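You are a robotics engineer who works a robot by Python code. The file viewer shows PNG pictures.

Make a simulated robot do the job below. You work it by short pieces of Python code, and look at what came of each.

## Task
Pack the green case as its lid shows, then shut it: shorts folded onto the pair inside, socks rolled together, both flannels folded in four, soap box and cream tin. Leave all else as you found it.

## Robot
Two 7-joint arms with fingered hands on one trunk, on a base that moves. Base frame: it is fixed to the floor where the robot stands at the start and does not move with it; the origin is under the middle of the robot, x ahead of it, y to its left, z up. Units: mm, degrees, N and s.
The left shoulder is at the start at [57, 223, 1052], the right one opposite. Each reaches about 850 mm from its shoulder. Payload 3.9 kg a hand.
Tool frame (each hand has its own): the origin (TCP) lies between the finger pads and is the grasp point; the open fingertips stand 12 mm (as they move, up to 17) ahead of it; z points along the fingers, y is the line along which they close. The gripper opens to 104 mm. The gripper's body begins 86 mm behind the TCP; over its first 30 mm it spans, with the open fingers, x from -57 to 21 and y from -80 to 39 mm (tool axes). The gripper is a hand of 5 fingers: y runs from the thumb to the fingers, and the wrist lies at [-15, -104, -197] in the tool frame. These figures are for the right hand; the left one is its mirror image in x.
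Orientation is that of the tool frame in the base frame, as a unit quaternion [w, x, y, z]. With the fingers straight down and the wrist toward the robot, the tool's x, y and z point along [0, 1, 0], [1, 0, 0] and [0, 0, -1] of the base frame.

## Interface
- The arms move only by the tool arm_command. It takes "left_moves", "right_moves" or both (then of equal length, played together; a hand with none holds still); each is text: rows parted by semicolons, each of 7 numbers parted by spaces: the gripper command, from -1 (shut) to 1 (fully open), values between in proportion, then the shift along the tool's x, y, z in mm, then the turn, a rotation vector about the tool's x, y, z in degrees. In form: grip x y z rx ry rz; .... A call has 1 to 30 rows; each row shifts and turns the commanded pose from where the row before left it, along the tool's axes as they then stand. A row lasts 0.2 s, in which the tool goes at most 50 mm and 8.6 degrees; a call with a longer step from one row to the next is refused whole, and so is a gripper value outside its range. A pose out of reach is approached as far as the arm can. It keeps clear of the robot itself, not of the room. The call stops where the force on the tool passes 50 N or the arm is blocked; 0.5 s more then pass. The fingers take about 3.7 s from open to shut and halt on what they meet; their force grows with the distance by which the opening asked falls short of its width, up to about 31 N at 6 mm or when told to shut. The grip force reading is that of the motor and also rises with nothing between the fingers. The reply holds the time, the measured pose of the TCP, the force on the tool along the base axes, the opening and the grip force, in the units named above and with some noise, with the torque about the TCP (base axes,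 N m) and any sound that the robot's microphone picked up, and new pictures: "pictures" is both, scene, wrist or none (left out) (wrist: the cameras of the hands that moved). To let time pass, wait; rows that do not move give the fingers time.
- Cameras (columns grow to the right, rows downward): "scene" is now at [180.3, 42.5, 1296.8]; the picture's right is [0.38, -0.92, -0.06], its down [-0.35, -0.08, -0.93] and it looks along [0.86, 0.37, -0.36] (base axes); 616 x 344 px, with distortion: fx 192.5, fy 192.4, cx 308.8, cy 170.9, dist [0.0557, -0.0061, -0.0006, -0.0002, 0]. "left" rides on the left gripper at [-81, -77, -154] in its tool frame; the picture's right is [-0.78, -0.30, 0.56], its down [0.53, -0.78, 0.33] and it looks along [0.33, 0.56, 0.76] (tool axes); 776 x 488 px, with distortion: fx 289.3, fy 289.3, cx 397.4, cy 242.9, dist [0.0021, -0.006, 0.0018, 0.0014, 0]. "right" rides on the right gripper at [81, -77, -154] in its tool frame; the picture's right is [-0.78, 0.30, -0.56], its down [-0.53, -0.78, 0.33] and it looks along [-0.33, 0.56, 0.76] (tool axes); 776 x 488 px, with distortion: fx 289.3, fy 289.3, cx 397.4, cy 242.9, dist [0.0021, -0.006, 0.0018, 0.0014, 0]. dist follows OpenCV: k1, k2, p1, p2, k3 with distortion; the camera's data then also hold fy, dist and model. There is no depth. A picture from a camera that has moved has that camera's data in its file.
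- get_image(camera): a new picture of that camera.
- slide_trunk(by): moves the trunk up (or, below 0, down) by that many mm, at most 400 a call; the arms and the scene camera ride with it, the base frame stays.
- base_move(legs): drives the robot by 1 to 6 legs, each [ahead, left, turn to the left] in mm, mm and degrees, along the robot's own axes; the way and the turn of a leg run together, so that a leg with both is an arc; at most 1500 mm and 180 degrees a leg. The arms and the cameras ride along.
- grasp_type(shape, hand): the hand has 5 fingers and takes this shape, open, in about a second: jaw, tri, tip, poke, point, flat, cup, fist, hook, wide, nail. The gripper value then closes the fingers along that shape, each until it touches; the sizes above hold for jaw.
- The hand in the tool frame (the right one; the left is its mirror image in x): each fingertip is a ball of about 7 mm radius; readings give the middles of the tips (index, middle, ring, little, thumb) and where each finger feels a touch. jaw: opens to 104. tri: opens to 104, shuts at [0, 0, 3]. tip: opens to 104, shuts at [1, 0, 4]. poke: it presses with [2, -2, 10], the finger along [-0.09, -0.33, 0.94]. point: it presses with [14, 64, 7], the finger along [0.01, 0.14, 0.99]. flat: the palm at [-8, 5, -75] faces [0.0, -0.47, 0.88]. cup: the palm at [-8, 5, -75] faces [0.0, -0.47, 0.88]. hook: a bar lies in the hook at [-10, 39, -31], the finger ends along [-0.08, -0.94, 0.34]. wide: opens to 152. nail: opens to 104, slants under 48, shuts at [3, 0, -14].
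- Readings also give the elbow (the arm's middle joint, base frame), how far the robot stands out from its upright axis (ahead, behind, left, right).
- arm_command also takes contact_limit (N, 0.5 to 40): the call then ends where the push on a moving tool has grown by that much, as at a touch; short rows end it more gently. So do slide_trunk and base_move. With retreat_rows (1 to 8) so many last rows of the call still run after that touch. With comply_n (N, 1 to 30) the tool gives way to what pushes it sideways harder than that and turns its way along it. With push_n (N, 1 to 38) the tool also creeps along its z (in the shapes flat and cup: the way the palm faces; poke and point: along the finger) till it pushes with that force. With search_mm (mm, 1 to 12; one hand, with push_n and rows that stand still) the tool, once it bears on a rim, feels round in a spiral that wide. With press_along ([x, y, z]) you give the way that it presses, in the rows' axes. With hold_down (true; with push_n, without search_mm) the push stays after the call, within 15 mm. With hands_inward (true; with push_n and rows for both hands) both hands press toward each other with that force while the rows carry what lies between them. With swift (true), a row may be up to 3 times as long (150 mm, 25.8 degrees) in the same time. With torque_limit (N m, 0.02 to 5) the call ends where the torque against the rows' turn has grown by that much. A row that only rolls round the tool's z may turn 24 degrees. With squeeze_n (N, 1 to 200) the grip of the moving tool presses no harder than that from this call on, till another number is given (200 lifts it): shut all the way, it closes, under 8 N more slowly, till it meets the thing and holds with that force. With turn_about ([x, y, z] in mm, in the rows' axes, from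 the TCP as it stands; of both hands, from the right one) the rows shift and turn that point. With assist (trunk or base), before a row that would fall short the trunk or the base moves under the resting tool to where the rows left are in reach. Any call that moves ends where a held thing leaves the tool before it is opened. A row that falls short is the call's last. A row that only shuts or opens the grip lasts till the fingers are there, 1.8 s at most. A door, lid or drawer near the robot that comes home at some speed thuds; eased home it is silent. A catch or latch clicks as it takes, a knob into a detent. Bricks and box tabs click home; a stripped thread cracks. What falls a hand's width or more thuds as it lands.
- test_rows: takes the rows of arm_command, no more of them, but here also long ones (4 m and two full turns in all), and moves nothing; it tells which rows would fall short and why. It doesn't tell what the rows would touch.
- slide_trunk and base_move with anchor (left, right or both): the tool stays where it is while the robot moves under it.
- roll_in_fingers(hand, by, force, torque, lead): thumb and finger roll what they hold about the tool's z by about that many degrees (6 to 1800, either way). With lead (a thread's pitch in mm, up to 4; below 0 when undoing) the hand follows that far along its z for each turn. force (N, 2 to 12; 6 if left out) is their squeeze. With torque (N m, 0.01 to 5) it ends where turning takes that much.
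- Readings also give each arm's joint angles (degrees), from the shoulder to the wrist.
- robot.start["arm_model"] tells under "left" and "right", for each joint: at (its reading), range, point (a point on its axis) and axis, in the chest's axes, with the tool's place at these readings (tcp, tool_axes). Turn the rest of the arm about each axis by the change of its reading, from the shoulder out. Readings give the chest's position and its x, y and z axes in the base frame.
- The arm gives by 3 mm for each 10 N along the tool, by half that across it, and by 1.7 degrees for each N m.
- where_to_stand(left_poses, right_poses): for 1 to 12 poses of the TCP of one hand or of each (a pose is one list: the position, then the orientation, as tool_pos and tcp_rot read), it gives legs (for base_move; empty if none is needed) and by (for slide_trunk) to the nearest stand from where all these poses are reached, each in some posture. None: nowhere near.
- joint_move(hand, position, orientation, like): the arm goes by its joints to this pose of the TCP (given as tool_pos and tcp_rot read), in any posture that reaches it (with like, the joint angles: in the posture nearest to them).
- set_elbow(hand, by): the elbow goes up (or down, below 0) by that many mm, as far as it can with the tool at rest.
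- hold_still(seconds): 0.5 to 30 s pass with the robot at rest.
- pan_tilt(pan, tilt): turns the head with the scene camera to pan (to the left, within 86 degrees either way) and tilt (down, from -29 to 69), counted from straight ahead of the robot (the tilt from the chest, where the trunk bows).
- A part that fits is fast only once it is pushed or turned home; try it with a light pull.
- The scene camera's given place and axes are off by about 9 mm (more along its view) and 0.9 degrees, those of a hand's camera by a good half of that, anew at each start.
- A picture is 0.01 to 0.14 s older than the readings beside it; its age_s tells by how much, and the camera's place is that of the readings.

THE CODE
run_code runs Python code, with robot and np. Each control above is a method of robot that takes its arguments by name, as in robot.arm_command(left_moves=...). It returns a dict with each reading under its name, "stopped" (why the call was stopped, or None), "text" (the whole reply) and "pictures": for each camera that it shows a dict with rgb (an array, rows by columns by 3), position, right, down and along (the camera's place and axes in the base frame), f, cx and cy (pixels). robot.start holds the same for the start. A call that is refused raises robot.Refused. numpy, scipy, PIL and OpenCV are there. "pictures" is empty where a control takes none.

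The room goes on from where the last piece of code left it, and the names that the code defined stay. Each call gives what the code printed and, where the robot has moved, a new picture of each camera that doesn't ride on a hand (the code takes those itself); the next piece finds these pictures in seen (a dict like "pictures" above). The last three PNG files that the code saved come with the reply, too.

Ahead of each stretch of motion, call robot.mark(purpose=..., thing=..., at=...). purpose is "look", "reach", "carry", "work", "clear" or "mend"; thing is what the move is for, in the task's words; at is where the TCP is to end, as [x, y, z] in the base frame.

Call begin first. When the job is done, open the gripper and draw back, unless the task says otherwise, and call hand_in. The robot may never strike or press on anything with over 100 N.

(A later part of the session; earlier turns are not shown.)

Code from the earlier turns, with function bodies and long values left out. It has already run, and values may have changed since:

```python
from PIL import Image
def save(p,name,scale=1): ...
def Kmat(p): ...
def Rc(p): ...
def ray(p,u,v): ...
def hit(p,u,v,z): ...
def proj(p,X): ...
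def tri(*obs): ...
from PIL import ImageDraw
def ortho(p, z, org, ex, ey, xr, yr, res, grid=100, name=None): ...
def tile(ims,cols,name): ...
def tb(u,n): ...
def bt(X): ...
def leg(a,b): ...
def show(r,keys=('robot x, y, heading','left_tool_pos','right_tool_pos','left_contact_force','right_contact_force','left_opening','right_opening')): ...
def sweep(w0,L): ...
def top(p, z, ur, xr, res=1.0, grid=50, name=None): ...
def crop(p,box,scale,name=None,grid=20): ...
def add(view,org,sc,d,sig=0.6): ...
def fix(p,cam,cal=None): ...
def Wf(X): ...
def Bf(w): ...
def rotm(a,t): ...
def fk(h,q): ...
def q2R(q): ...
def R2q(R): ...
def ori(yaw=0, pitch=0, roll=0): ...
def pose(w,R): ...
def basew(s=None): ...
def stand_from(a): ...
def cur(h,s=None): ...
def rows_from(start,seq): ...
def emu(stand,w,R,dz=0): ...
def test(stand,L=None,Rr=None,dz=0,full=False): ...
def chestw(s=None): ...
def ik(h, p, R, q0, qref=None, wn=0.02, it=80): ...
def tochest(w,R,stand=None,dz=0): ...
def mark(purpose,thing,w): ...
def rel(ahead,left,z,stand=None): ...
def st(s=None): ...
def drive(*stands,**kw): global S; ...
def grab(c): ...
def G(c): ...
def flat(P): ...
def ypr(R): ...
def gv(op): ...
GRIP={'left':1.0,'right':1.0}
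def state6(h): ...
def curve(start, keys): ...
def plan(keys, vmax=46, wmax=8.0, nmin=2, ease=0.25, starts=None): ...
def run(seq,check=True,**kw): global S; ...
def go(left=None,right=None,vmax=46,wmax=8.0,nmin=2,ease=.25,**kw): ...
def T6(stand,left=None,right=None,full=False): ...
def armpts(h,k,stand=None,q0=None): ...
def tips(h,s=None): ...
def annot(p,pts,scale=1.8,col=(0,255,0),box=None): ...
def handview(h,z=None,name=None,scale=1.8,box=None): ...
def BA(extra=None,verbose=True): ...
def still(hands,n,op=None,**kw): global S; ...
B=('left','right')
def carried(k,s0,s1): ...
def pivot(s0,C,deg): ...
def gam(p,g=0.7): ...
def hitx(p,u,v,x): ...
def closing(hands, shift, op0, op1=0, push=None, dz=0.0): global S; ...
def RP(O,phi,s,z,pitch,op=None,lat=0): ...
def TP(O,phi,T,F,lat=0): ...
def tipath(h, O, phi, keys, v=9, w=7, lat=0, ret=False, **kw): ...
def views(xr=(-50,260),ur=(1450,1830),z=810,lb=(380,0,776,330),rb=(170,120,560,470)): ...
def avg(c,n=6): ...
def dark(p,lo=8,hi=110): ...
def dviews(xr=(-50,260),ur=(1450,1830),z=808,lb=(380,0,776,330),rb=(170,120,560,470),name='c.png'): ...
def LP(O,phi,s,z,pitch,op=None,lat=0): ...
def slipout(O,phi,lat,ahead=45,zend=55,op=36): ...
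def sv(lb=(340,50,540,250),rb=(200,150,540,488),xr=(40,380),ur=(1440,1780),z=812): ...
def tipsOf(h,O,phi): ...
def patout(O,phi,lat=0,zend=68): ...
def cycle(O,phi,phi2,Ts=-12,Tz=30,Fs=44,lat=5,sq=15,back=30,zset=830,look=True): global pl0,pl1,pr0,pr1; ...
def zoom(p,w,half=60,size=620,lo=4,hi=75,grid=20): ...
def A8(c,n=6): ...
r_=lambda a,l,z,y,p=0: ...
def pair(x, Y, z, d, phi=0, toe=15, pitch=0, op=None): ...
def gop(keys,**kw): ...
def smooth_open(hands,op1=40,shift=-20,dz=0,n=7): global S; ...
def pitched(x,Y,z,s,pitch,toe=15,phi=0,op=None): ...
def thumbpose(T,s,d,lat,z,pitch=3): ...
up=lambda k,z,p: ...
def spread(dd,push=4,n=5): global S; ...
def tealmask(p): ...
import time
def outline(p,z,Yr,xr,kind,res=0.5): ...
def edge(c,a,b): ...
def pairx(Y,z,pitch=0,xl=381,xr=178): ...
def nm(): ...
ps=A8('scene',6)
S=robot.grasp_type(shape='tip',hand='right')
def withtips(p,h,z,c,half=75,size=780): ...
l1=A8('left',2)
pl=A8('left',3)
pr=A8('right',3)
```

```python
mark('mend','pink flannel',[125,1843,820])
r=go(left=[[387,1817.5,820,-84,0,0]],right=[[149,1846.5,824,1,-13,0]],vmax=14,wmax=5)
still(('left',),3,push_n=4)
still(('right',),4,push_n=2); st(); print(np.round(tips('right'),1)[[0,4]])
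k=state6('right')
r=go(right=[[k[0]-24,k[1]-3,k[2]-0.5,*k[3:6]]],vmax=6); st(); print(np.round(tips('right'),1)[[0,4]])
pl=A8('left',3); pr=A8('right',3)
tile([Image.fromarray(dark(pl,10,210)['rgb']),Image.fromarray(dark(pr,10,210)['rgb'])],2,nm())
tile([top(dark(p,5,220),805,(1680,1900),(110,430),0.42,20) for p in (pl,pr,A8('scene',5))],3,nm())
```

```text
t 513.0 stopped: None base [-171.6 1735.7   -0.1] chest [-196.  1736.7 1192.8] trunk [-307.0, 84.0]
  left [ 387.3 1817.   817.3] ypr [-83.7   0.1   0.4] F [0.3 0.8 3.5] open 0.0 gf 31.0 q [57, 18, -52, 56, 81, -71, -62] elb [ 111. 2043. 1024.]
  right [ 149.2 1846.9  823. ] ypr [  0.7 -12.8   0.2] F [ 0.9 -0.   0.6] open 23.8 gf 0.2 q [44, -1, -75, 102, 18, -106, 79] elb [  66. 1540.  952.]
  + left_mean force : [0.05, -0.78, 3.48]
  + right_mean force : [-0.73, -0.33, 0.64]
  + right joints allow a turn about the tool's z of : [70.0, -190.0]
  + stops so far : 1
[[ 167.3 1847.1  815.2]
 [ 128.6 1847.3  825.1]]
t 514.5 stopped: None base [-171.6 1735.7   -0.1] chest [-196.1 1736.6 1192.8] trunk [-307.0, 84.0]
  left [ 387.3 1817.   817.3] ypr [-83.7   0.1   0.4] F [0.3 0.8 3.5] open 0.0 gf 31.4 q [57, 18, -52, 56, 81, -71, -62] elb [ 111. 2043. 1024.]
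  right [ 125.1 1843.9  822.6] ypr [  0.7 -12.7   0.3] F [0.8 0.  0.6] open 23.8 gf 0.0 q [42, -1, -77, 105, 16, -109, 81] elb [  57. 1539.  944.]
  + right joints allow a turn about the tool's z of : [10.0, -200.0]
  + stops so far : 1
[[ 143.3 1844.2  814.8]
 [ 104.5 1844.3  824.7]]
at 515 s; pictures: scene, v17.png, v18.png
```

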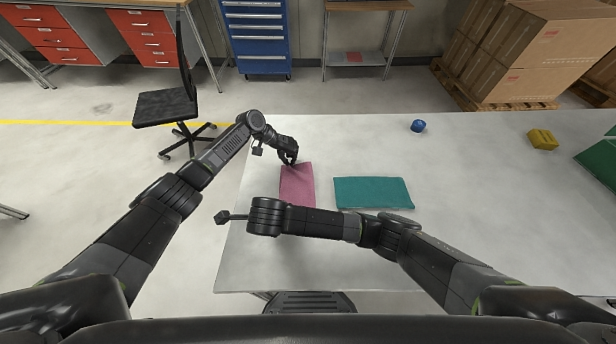

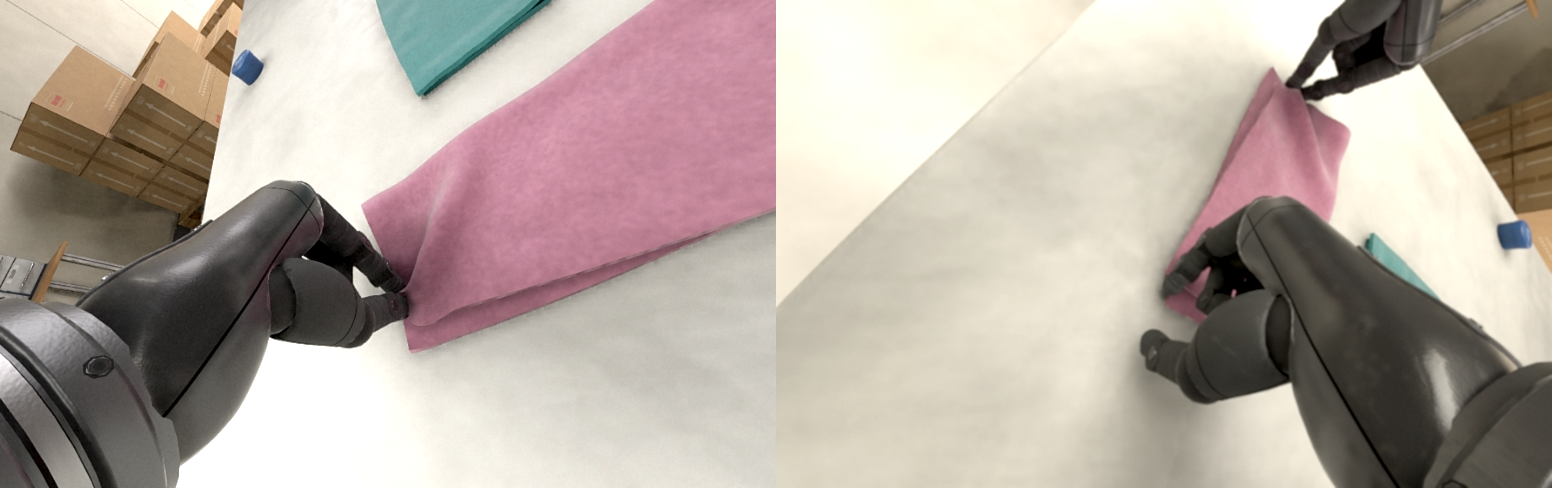

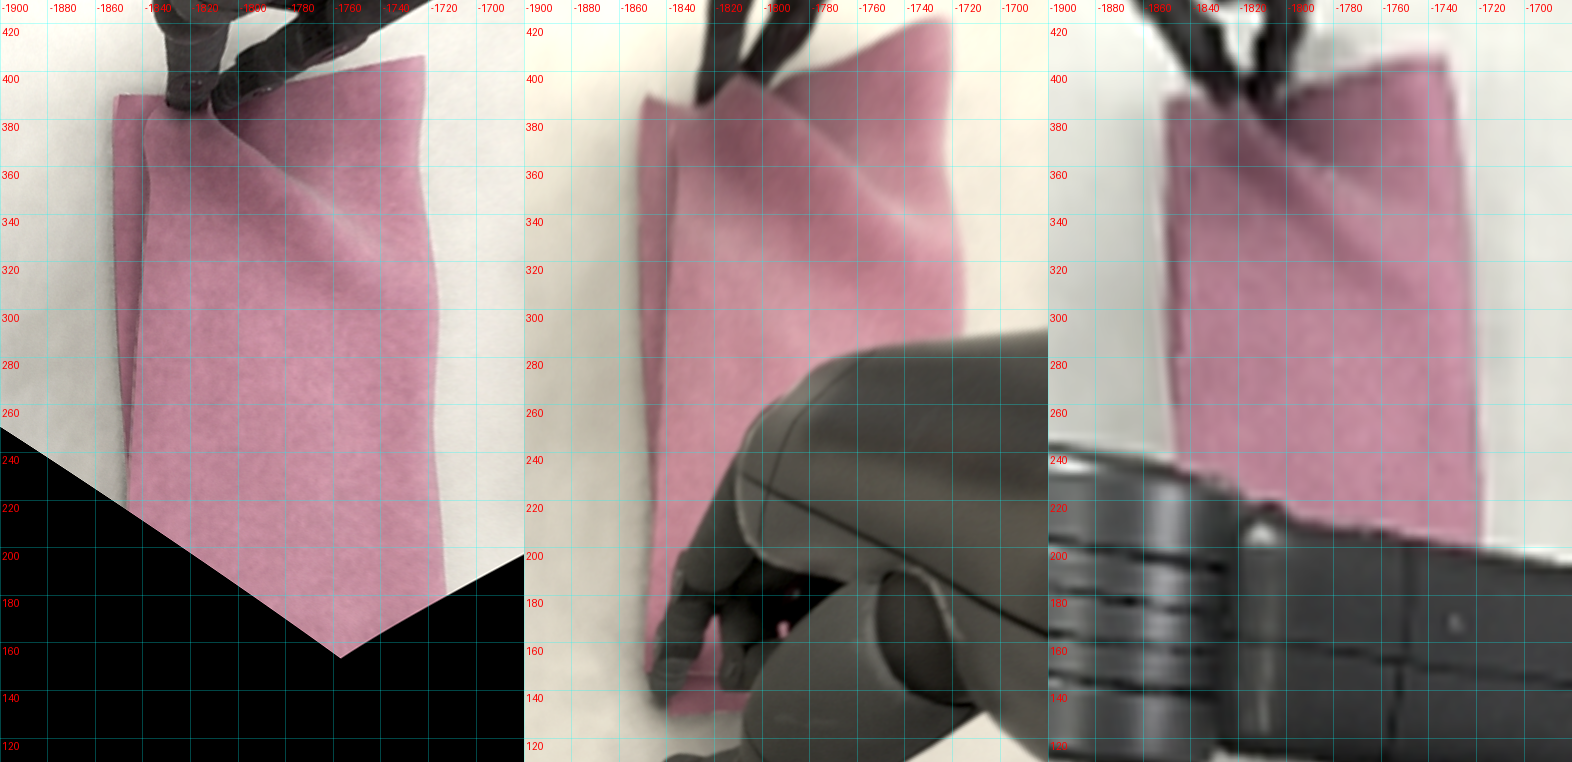

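```python
mark('mend','pink flannel',[386,1830,818])
smooth_open(('left',),27,-13.5,0,5); st(); print(np.round(tips('left'),1)[[0,4]])
pl=A8('left',3); pr=A8('right',3)
tile([Image.fromarray(dark(pl,10,210)['rgb']),Image.fromarray(dark(pr,10,210)['rgb'])],2,nm())
tile([top(dark(p,5,220),805,(1680,1900),(110,430),0.42,20) for p in (pl,pr,A8('scene',5))],3,nm())
```

```text
t 516.0 stopped: None base [-171.6 1735.7   -0.1] chest [-195.6 1736.7 1192.8] trunk [-307.0, 84.0]
  left [ 385.7 1830.9  816.1] ypr [-83.7   0.1   0.3] F [ 0.4 -0.1  0.2] open 22.4 gf 13.2 q [57, 19, -51, 57, 81, -72, -63] elb [ 107. 2052. 1023.]
  right [ 125.4 1843.9  822.6] ypr [  0.7 -12.8   0.2] F [0.8 0.2 0.5] open 23.8 gf 0.1 q [42, -1, -77, 105, 16, -109, 81] elb [  57. 1539.  944.]
  + left joints allow a turn about the tool's z of : [30.0, -140.0]
  + stops so far : 1
[[ 385.5 1820.7  815.2]
 [ 384.1 1837.9  816.3]]
at 516 s; pictures: scene, v19.png, v20.png
```

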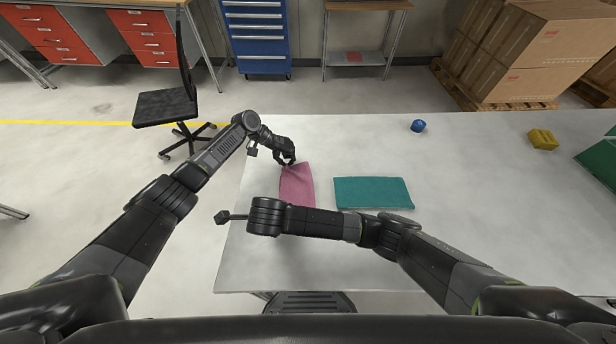

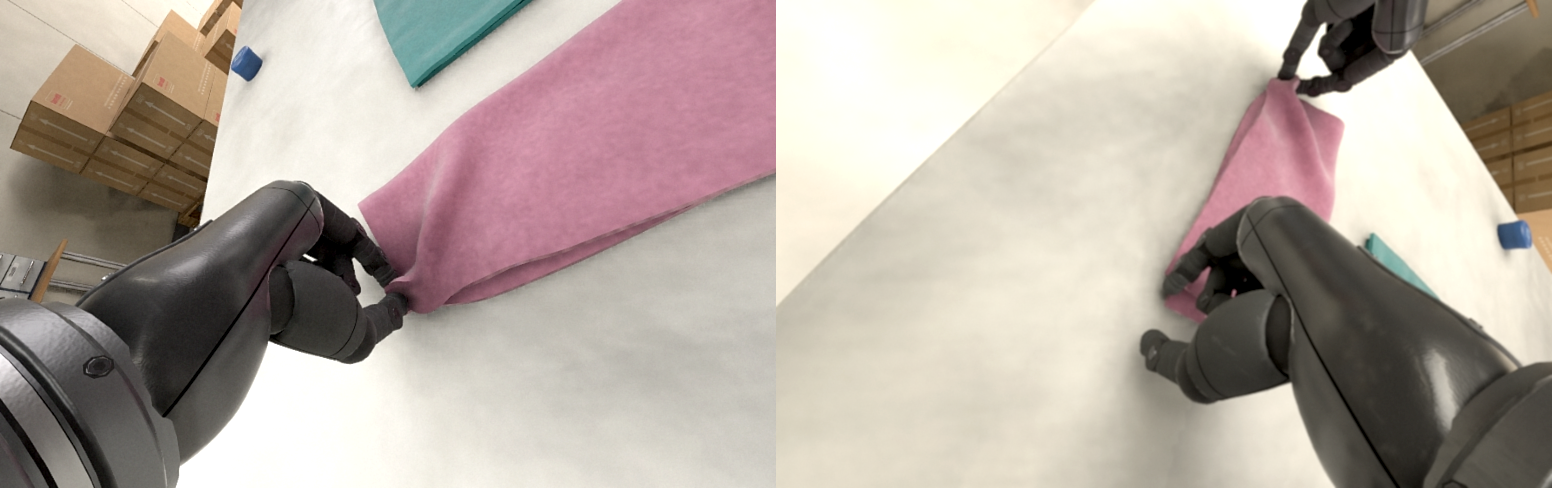

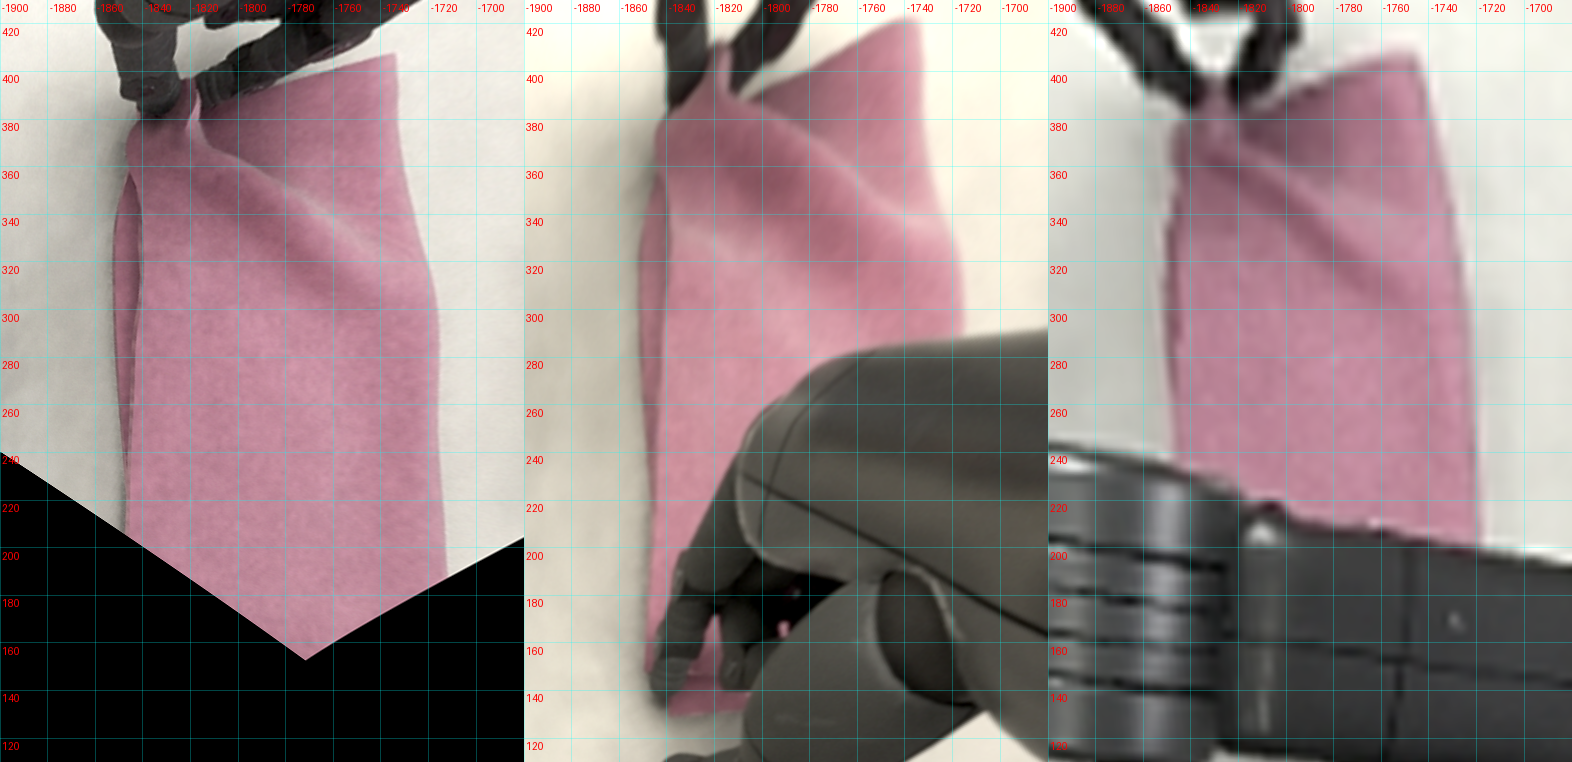

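```python
mark('clear','pink flannel',[340,1830,900])
r=go(left=[[388,1830,838,-84,0,0,38],[345,1850,905,-55,0,0,50]],right=[[124,1840,848,3,-12,0,38],[160,1690,925,50,-5,0,50]],vmax=26); st()
pl=A8('left',3); pr=A8('right',3); ps=A8('scene',6)
tile([Image.fromarray(dark(pl,10,210)['rgb']),Image.fromarray(dark(pr,10,210)['rgb'])],2,nm())
tile([top(dark(p,5,220),805,(1680,1900),(110,430),0.42,20) for p in (pl,pr,ps)],3,nm())
```

```text
t 519.4 stopped: None base [-171.6 1735.7   -0.1] chest [-195.8 1735.6 1192.3] trunk [-307.0, 84.0]
  left [ 345.1 1850.2  904.8] ypr [-55.3   0.1  -0.1] F [ 0.6  0.1 -0.4] open 47.5 gf 0.1 q [53, 34, -48, 93, 66, -70, -13] elb [  69. 2129. 1027.]
  right [ 159.9 1690.   924.7] ypr [50.  -5.3  0.1] F [0.4 0.3 0.5] open 48.3 gf 0.2 q [63, 39, -72, 131, 54, -77, 37] elb [  79. 1320. 1069.]
  + left joints allow a turn about the tool's z of : [140.0, -100.0]
  + right joints allow a turn about the tool's z of : [120.0, -220.0]
  + stops so far : 1
at 519 s; pictures: scene, v21.png, v22.png
```

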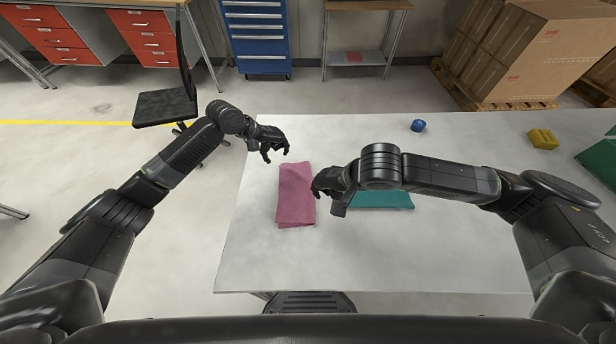

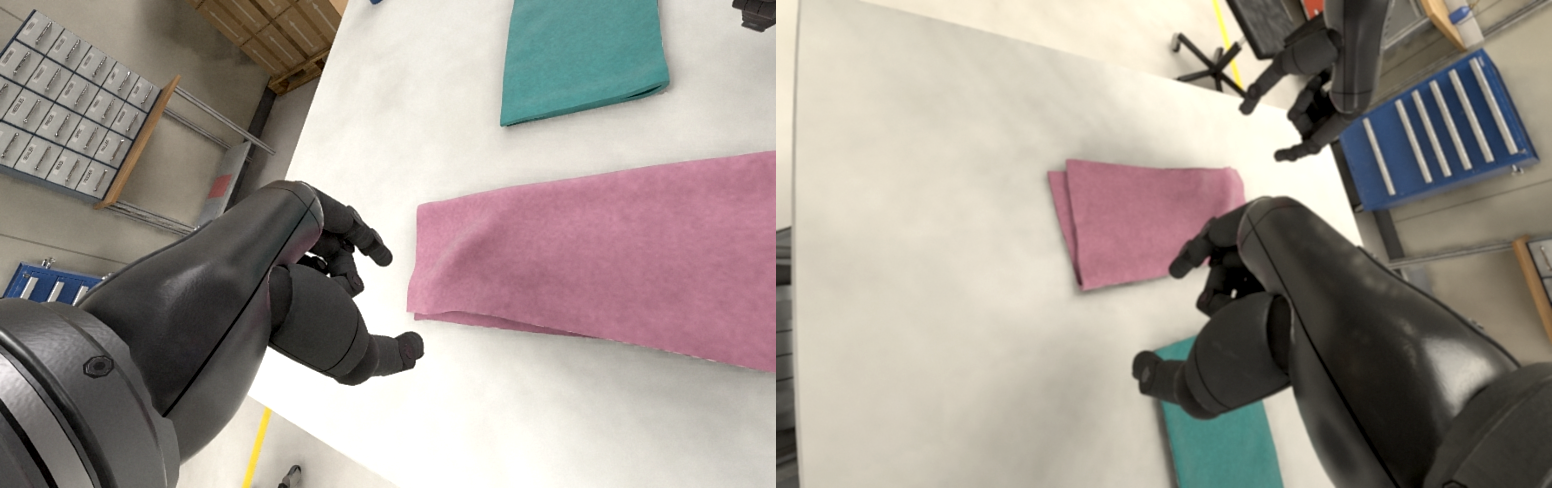

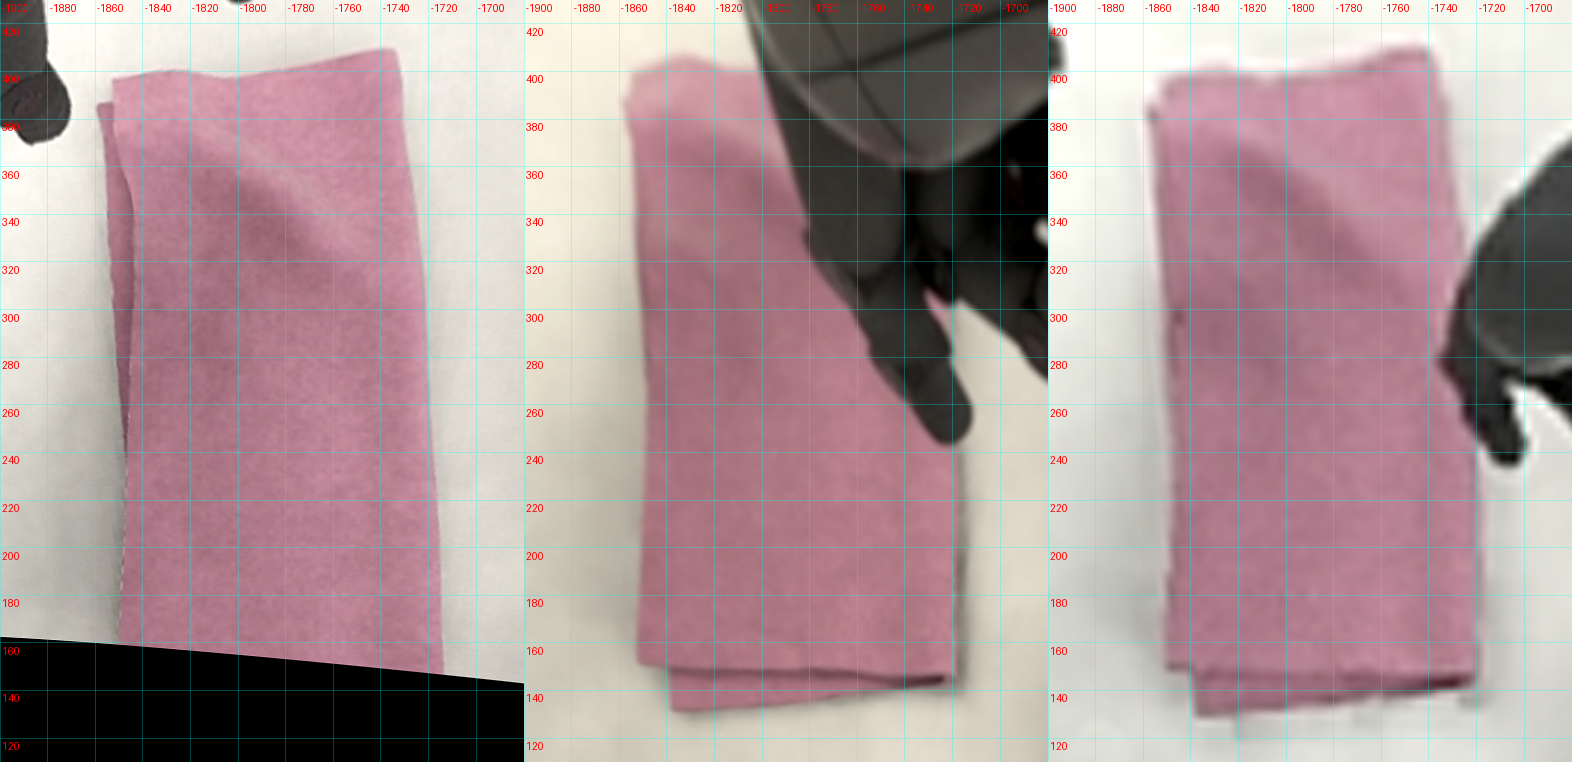

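```python
mark('reach','both flannels',[262,1519.5,818])
S=robot.grasp_type(shape='jaw',hand='left'); GRIP['left']=1.0
S=robot.grasp_type(shape='jaw',hand='right'); GRIP['right']=1.0
r=go(left=[[300,1815,895,-22,0,0,50],[268,1785,862,3,0,0,50]],right=[[225,1580,905,75,0,0,50],[258,1520,862,90,0,0,50]],vmax=22,wmax=6); st()
pl=A8('left',3); pr=A8('right',3); ps=A8('scene',6)
tile([top(dark(p,5,220),806,(1680,1900),(110,430),0.42,20) for p in (pl,ps)],2,nm())
tile([top(dark(p,5,170),806,(1370,1670),(170,360),0.48,20) for p in (pl,pr,ps)],3,nm())
```

```text
t 525.3 stopped: None base [-171.6 1735.7   -0.1] chest [-196.2 1734.  1193.2] trunk [-307.0, 84.0]
  left [ 268.  1785.1  861.7] ypr [ 3.2 -0.3  0.3] F [ 0.8 -0.3 -0.4] open 49.7 gf 0.1 q [40, 20, -57, 112, 12, -98, 62] elb [  47. 2054.  955.]
  right [ 257.6 1519.   862. ] ypr [89.8  0.4  0. ] F [0.3 0.1 0.6] open 49.1 gf 0.1 q [58, 56, -67, 94, 104, -65, -62] elb [  16. 1253. 1089.]
  + left joints allow a turn about the tool's z of : [240.0, -30.0]
  + right joints allow a turn about the tool's z of : [190.0, -140.0]
  + stops so far : 1
at 525 s; pictures: scene, v23.png, v24.png
```

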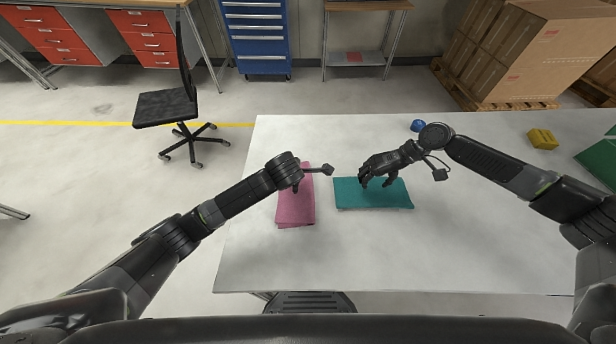

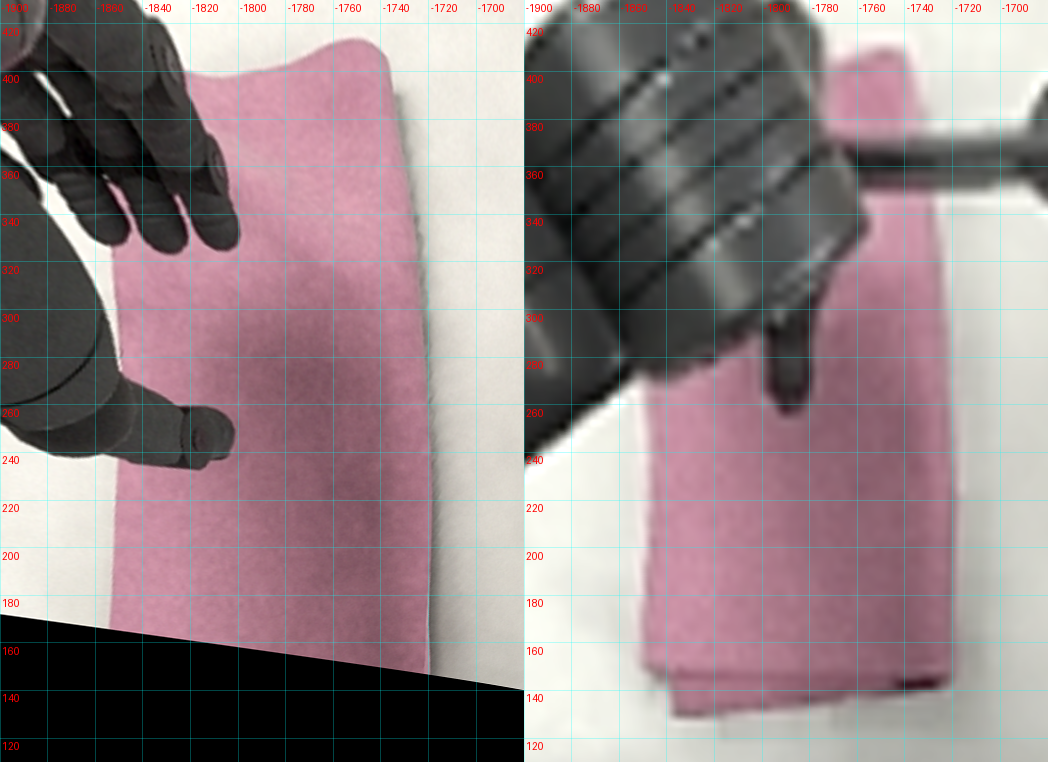

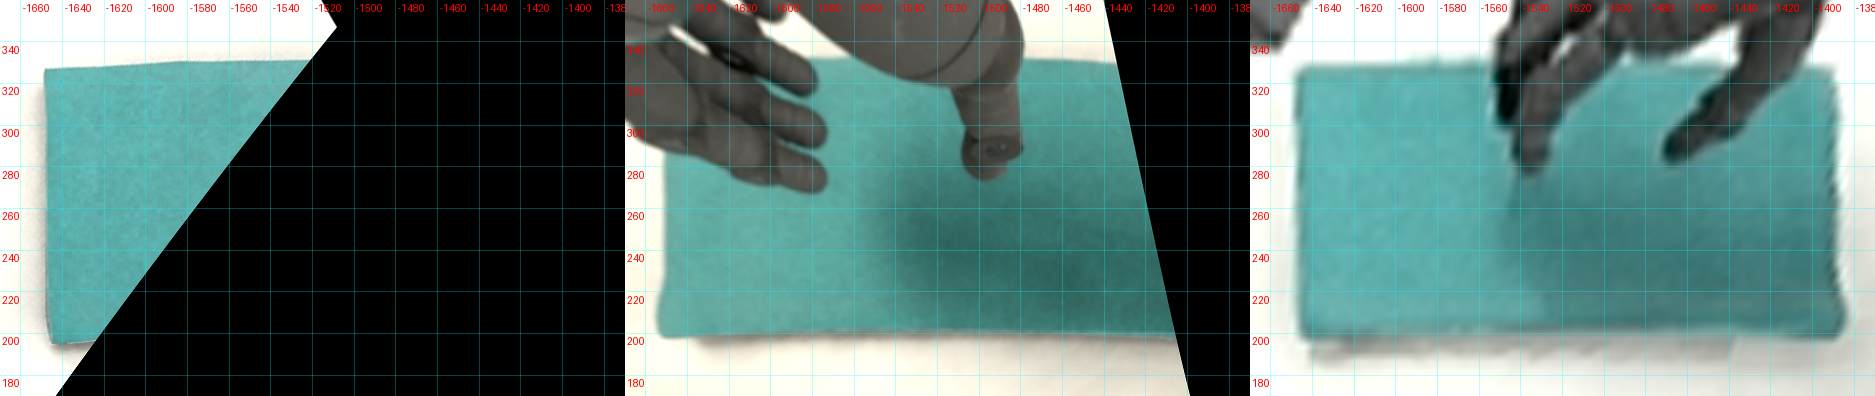

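```python
r=go(left=[[270.5,1784,821,3,0,0,50]],right=[[262,1519.5,821,90,0,0,50]],vmax=20)
still(B,4,push_n=7); st()
still(B,2,op=0,push_n=7); st(); print(S['left_fingertips'],S['right_fingertips'])
pl=A8('left',3); pr=A8('right',3); ps=A8('scene',6)
tile([Image.fromarray(dark(pl,10,210)['rgb']),Image.fromarray(dark(pr,10,170)['rgb'])],2,nm())
top(dark(ps,5,220),806,(1380,1900),(110,430),0.45,20,nm())
```

```text
t 528.4 stopped: None base [-171.6 1735.7   -0.1] chest [-197.4 1734.5 1193.2] trunk [-307.0, 84.0]
  left [ 270.7 1784.4  816.5] ypr [ 3.2  0.4 -0.2] F [0.4 1.  5.1] open 50.8 gf 0.0 q [36, 20, -59, 108, 7, -91, 63] elb [  29. 2057.  941.]
  right [ 262.4 1521.4  817.6] ypr [90.2  0.1 -0.1] F [-0.6 -0.7  6.4] open 49.1 gf 0.1 q [54, 52, -68, 89, 102, -63, -67] elb [  20. 1266. 1069.]
  + left_mean force : [-0.35, -0.59, 3.46]
  + right_mean force : [-0.09, 0.66, 3.72]
  + left joints allow a turn about the tool's z of : [230.0, -40.0]
  + right joints allow a turn about the tool's z of : [150.0, -130.0]
  + stops so far : 1
t 531.7 stopped: None base [-171.6 1735.7   -0.1] chest [-197.9 1734.4 1193.2] trunk [-307.0, 84.0]
  left [ 270.2 1783.3  817.4] ypr [ 3.1  0.3 -0.3] F [ 0.2 -0.7  6.2] open 0.0 gf 30.9 q [36, 20, -59, 108, 8, -91, 63] elb [  29. 2056.  941.]
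  right [ 262.7 1521.2  818.2] ypr [90.2  0.1 -0.3] F [-0.7  1.   7. ] open 0.0 gf 31.2 q [54, 52, -68, 89, 102, -63, -67] elb [  20. 1266. 1069.]
  + left_mean force : [0.25, -0.17, 6.18]
  + right_mean force : [-0.47, -0.68, 6.97]
  + left joints allow a turn about the tool's z of : [230.0, -40.0]
  + right joints allow a turn about the tool's z of : [150.0, -130.0]
  + stops so far : 1
[[-5.4, 4.2, 5.4], [12.4, 3.9, 3.9], [26.5, -0.8, 0.2], [42.3, 2.9, -11.8], [0.2, -14.4, 3.2]] [[6.6, 2.0, 4.7], [-10.0, 3.4, 5.7], [-27.8, 1.8, 1.0], [-42.5, 1.5, -12.6], [0.2, -15.7, 2.4]]
at 532 s; pictures: scene, v25.png, v26.png
```

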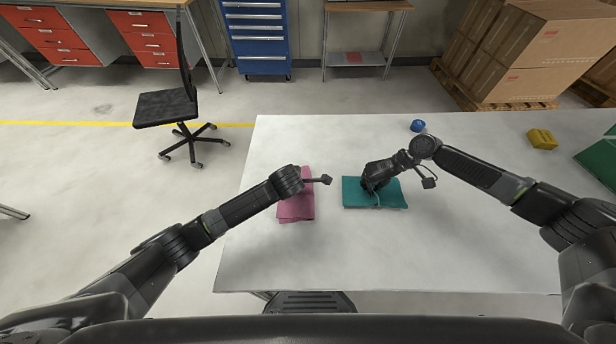

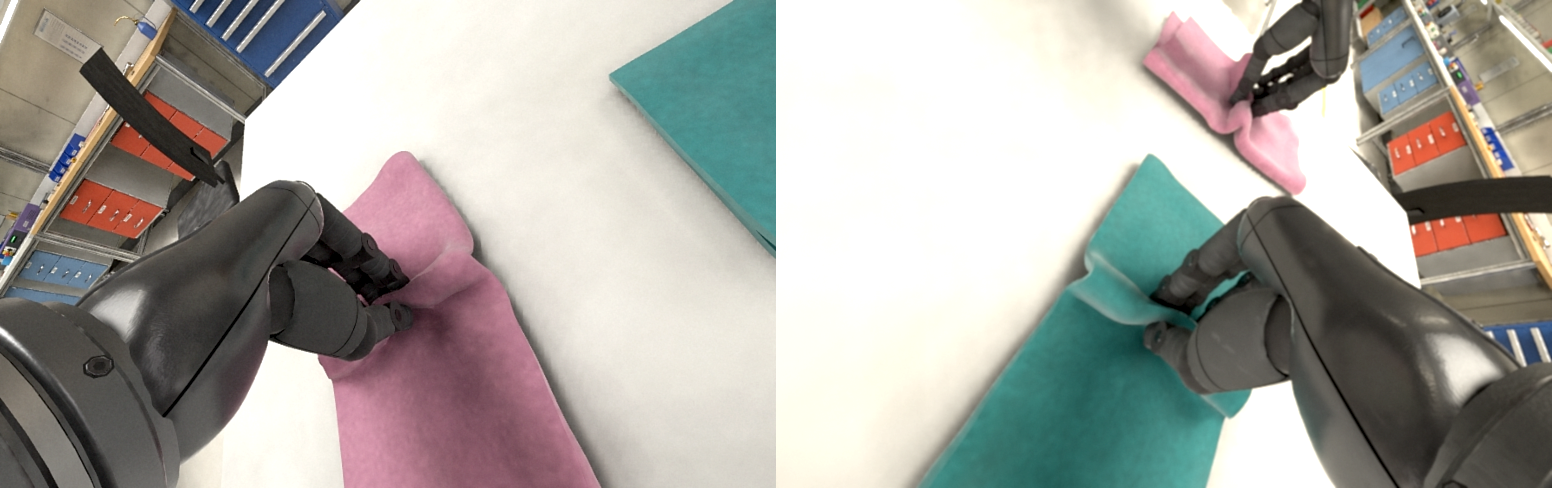

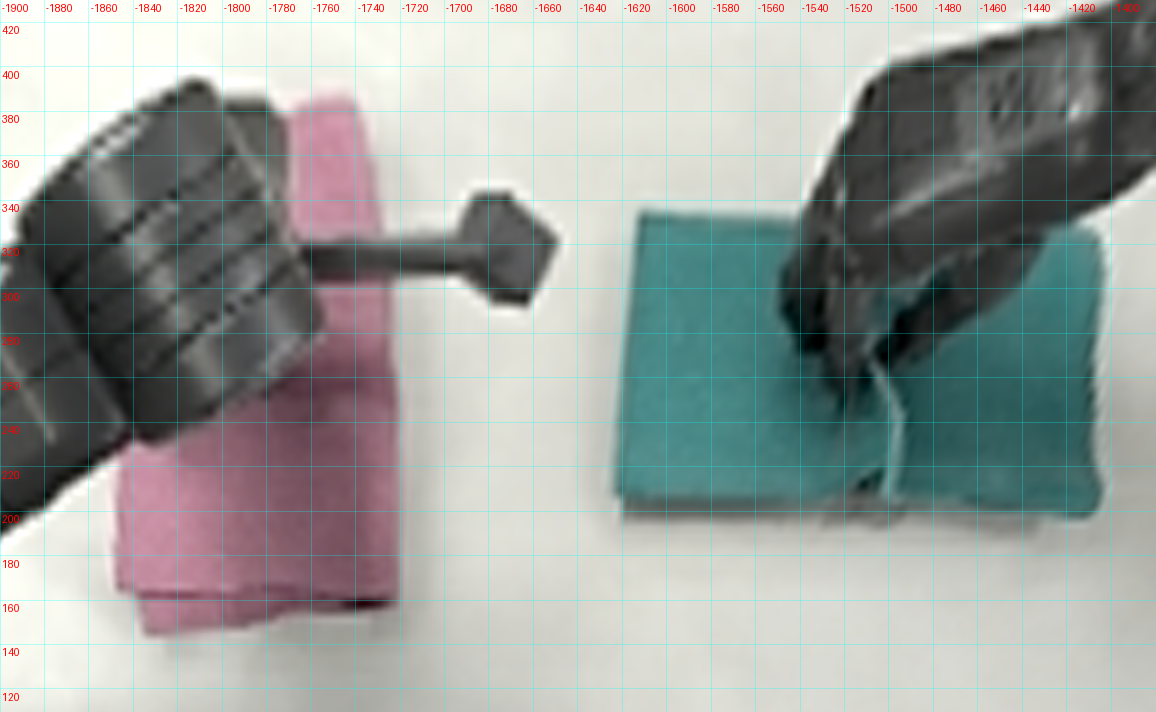

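```python
s0=basew(); s1=np.array([-235,370,0.])
kr=carried([118,190,1045,90,0,0],s1,s0); kl=carried([150,500,1045,-55,0,0],s1,s0); print(np.round(kr),np.round(kl))
mark('work','both flannels',kr[:3])
r=go(left=[[270,1784,880,3,0,0],[262,1795,960,-10,0,0],kl],right=[[262,1521,880,90,0,0],[250,1526,960,90,0,0],kr],vmax=30); st()
time.sleep(1.5)
pl=A8('left',2); pr=A8('right',2); ps=A8('scene',4)
tile([Image.fromarray(dark(pl,10,210)['rgb']),Image.fromarray(dark(pr,10,170)['rgb']),zoom(ps,[kl[0],kl[1],990],45,600,10,200,10),zoom(ps,[kr[0],kr[1],990],45,600,10,170,10)],2,nm())
```

```text
[ 181. 1555. 1045.   90.    0.    0.] [ 213. 1865. 1045.  -55.    0.    0.]
t 535.6 stopped: None base [-171.6 1735.7   -0.1] chest [-196.1 1734.9 1191.8] trunk [-307.0, 84.0]
  left [ 214.8 1865.7 1041.3] ypr [-54.8  -0.4  -0.2] F [ 0.7 -0.  -0.4] open 0.0 gf 31.3 q [52, 38, -28, 125, 73, -97, 8] elb [  55. 2153. 1035.]
  right [ 181.6 1555.9 1041. ] ypr [90.4 -0.   0. ] F [ 0.1  0.4 -0.2] open 0.0 gf 30.9 q [74, 62, -59, 118, 111, -77, -36] elb [   8. 1232. 1150.]
  + left joints allow a turn about the tool's z of : [190.0, -180.0]
  + right joints allow a turn about the tool's z of : [210.0, -160.0]
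  + stops so far : 1
at 537 s; pictures: scene, v27.png
```

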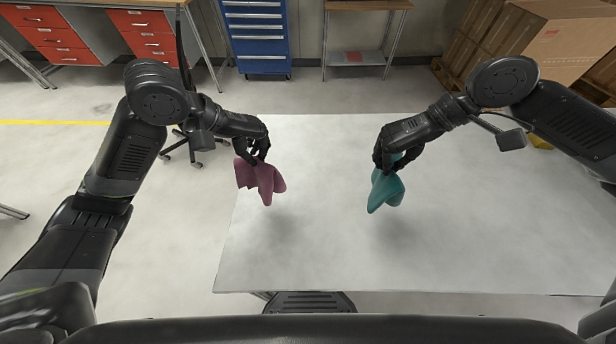

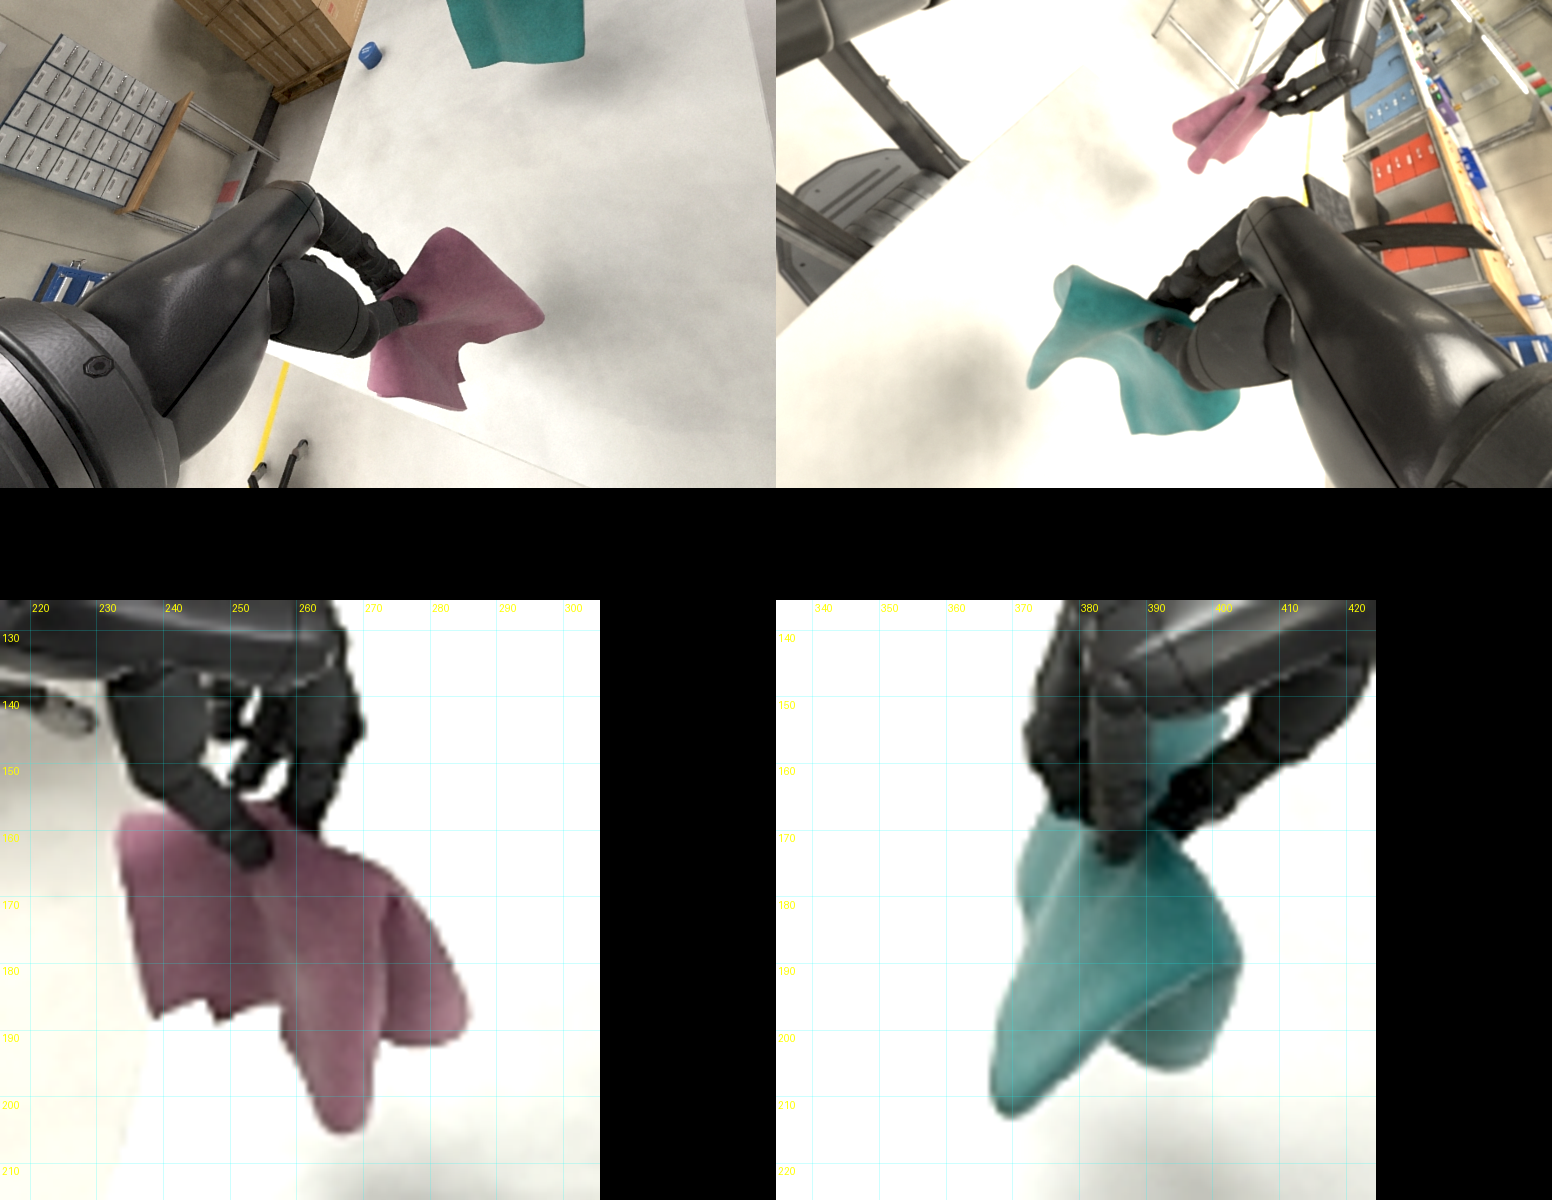

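```python
pl=A8('left',4); pr=A8('right',6); ps=A8('scene',8)
tile([crop(dark(pl,10,170),(350,210,560,420),4,grid=0),crop(dark(pr,10,190),(235,245,480,450),3.5,grid=0),crop(dark(pr,20,200),(385,50,515,185),6,grid=0),crop(dark(pl,10,150),(430,0,600,90),5,grid=0)],2,nm())
```

```text
at 537 s; pictures: v28.png
```

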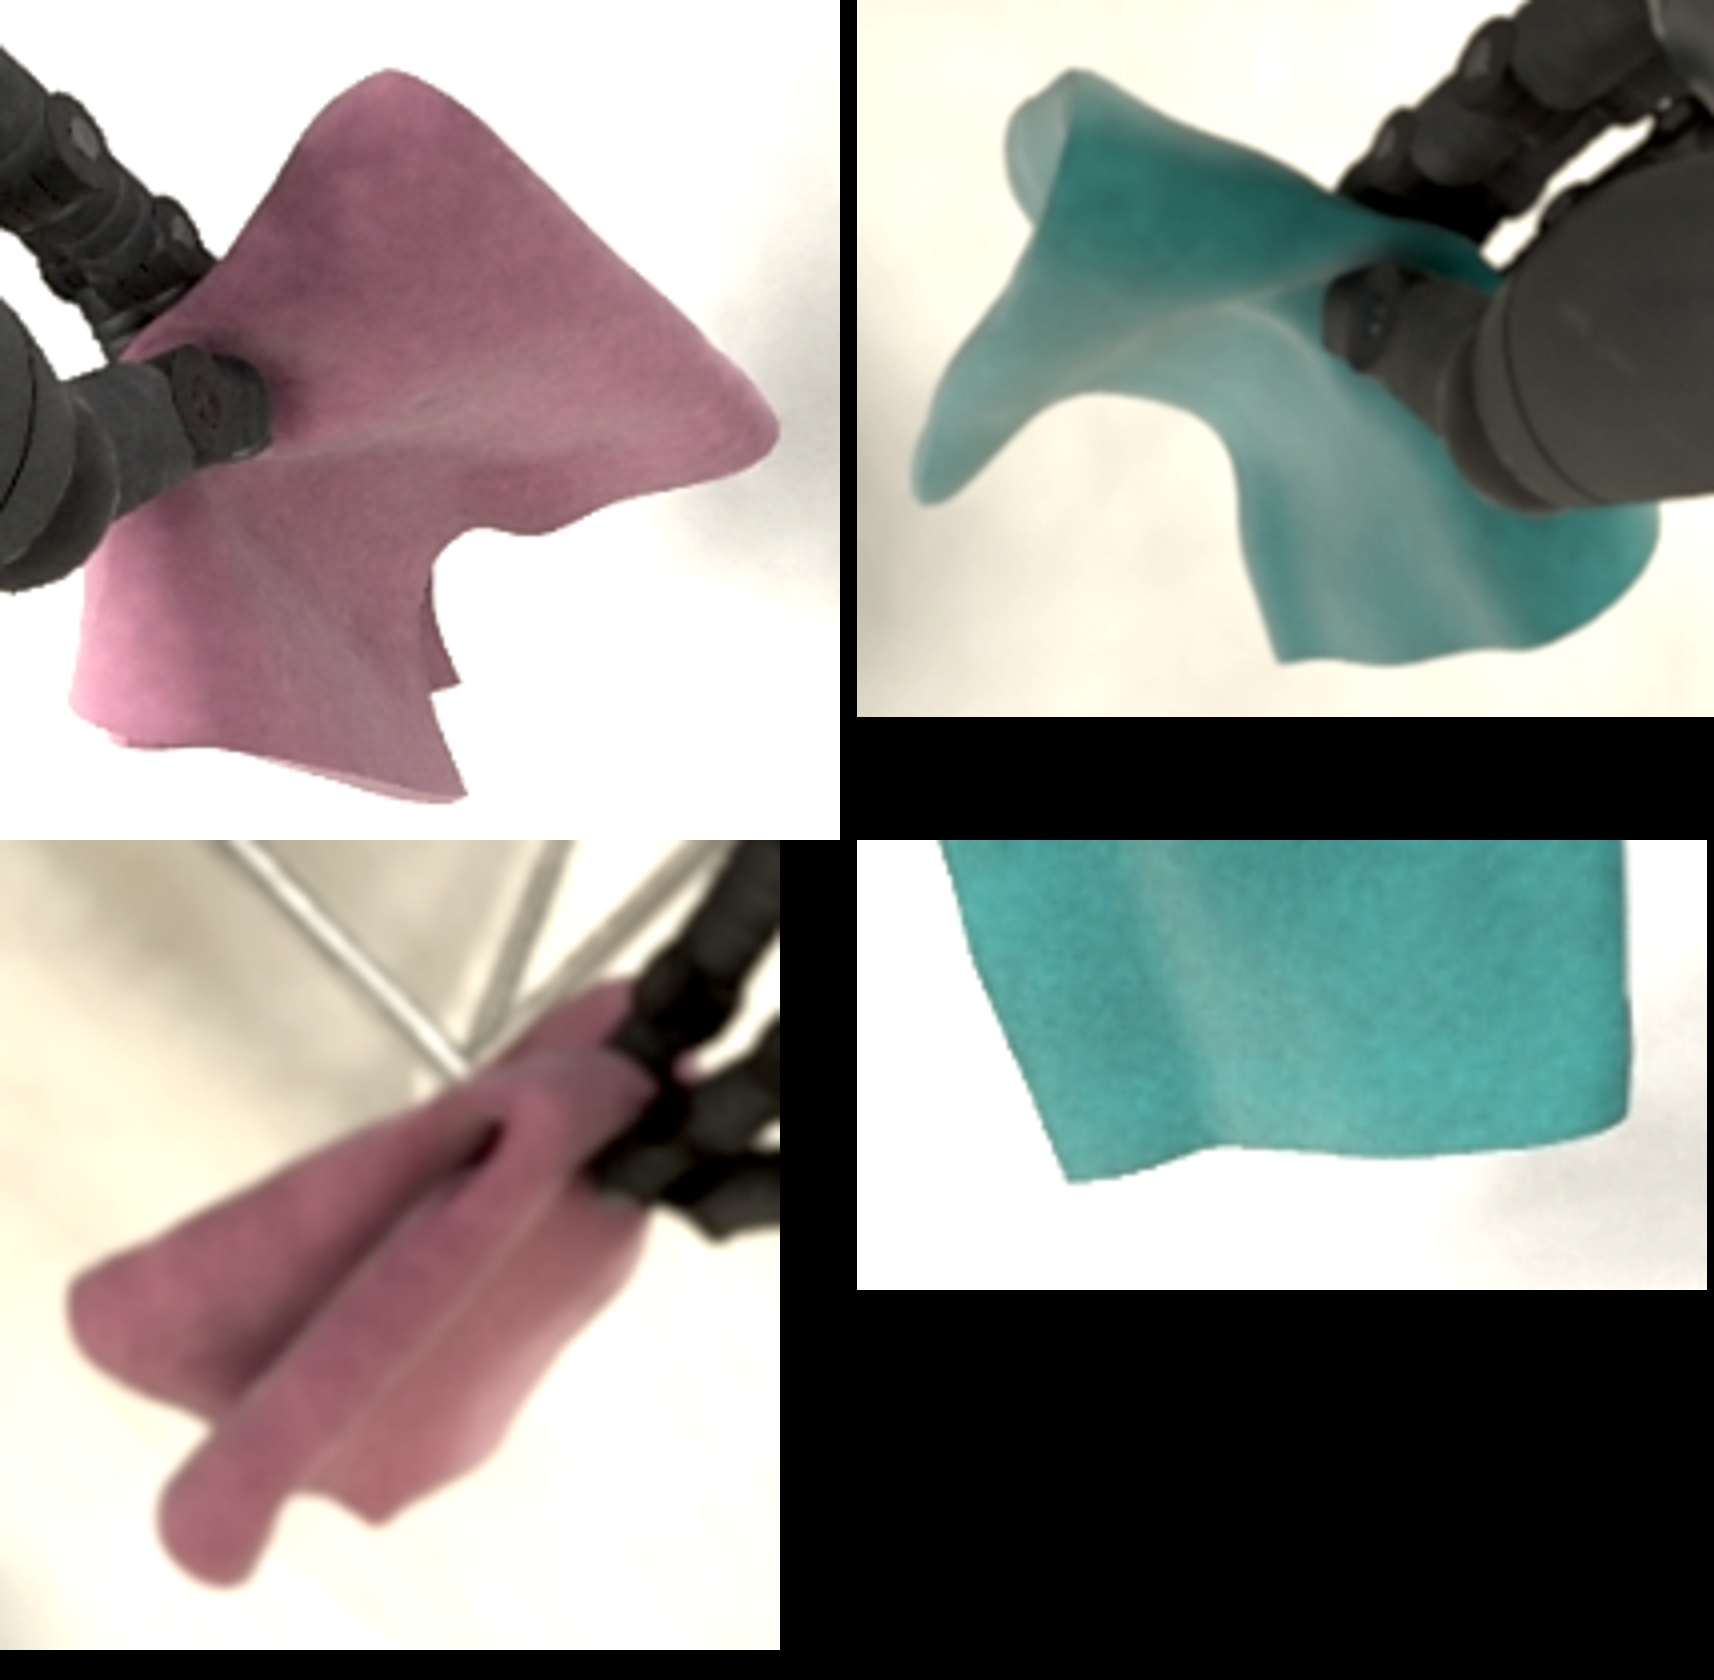

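```python
import inspect
st()
print(state6('left'),state6('right'),basew())
```

```text
t 535.6 stopped: None base [-171.6 1735.7   -0.1] chest [-196.1 1734.9 1191.8] trunk [-307.0, 84.0]
  left [ 214.8 1865.7 1041.3] ypr [-54.8  -0.4  -0.2] F [ 0.7 -0.  -0.4] open 0.0 gf 31.3 q [52, 38, -28, 125, 73, -97, 8] elb [  55. 2153. 1035.]
  right [ 181.6 1555.9 1041. ] ypr [90.4 -0.   0. ] F [ 0.1  0.4 -0.2] open 0.0 gf 30.9 q [74, 62, -59, 118, 111, -77, -36] elb [   8. 1232. 1150.]
  + left joints allow a turn about the tool's z of : [190.0, -180.0]
  + right joints allow a turn about the tool's z of : [210.0, -160.0]
  + stops so far : 1
[ 214.8 1865.7 1041.3  -54.8   -0.4   -0.2] [ 181.6 1555.9 1041.    90.4   -0.     0. ] [-171.6 1735.7   -0.1]
at 537 s; pictures: none, as the robot has not moved
```

```python
ps=A8('scene',4); pl=A8('left',3); pr=A8('right',3)
tile([Image.fromarray(pl['rgb']),Image.fromarray(pr['rgb']),Image.fromarray(ps['rgb']).resize((776,433))],2,nm())
```

```text
at 537 s; pictures: v29.png
```

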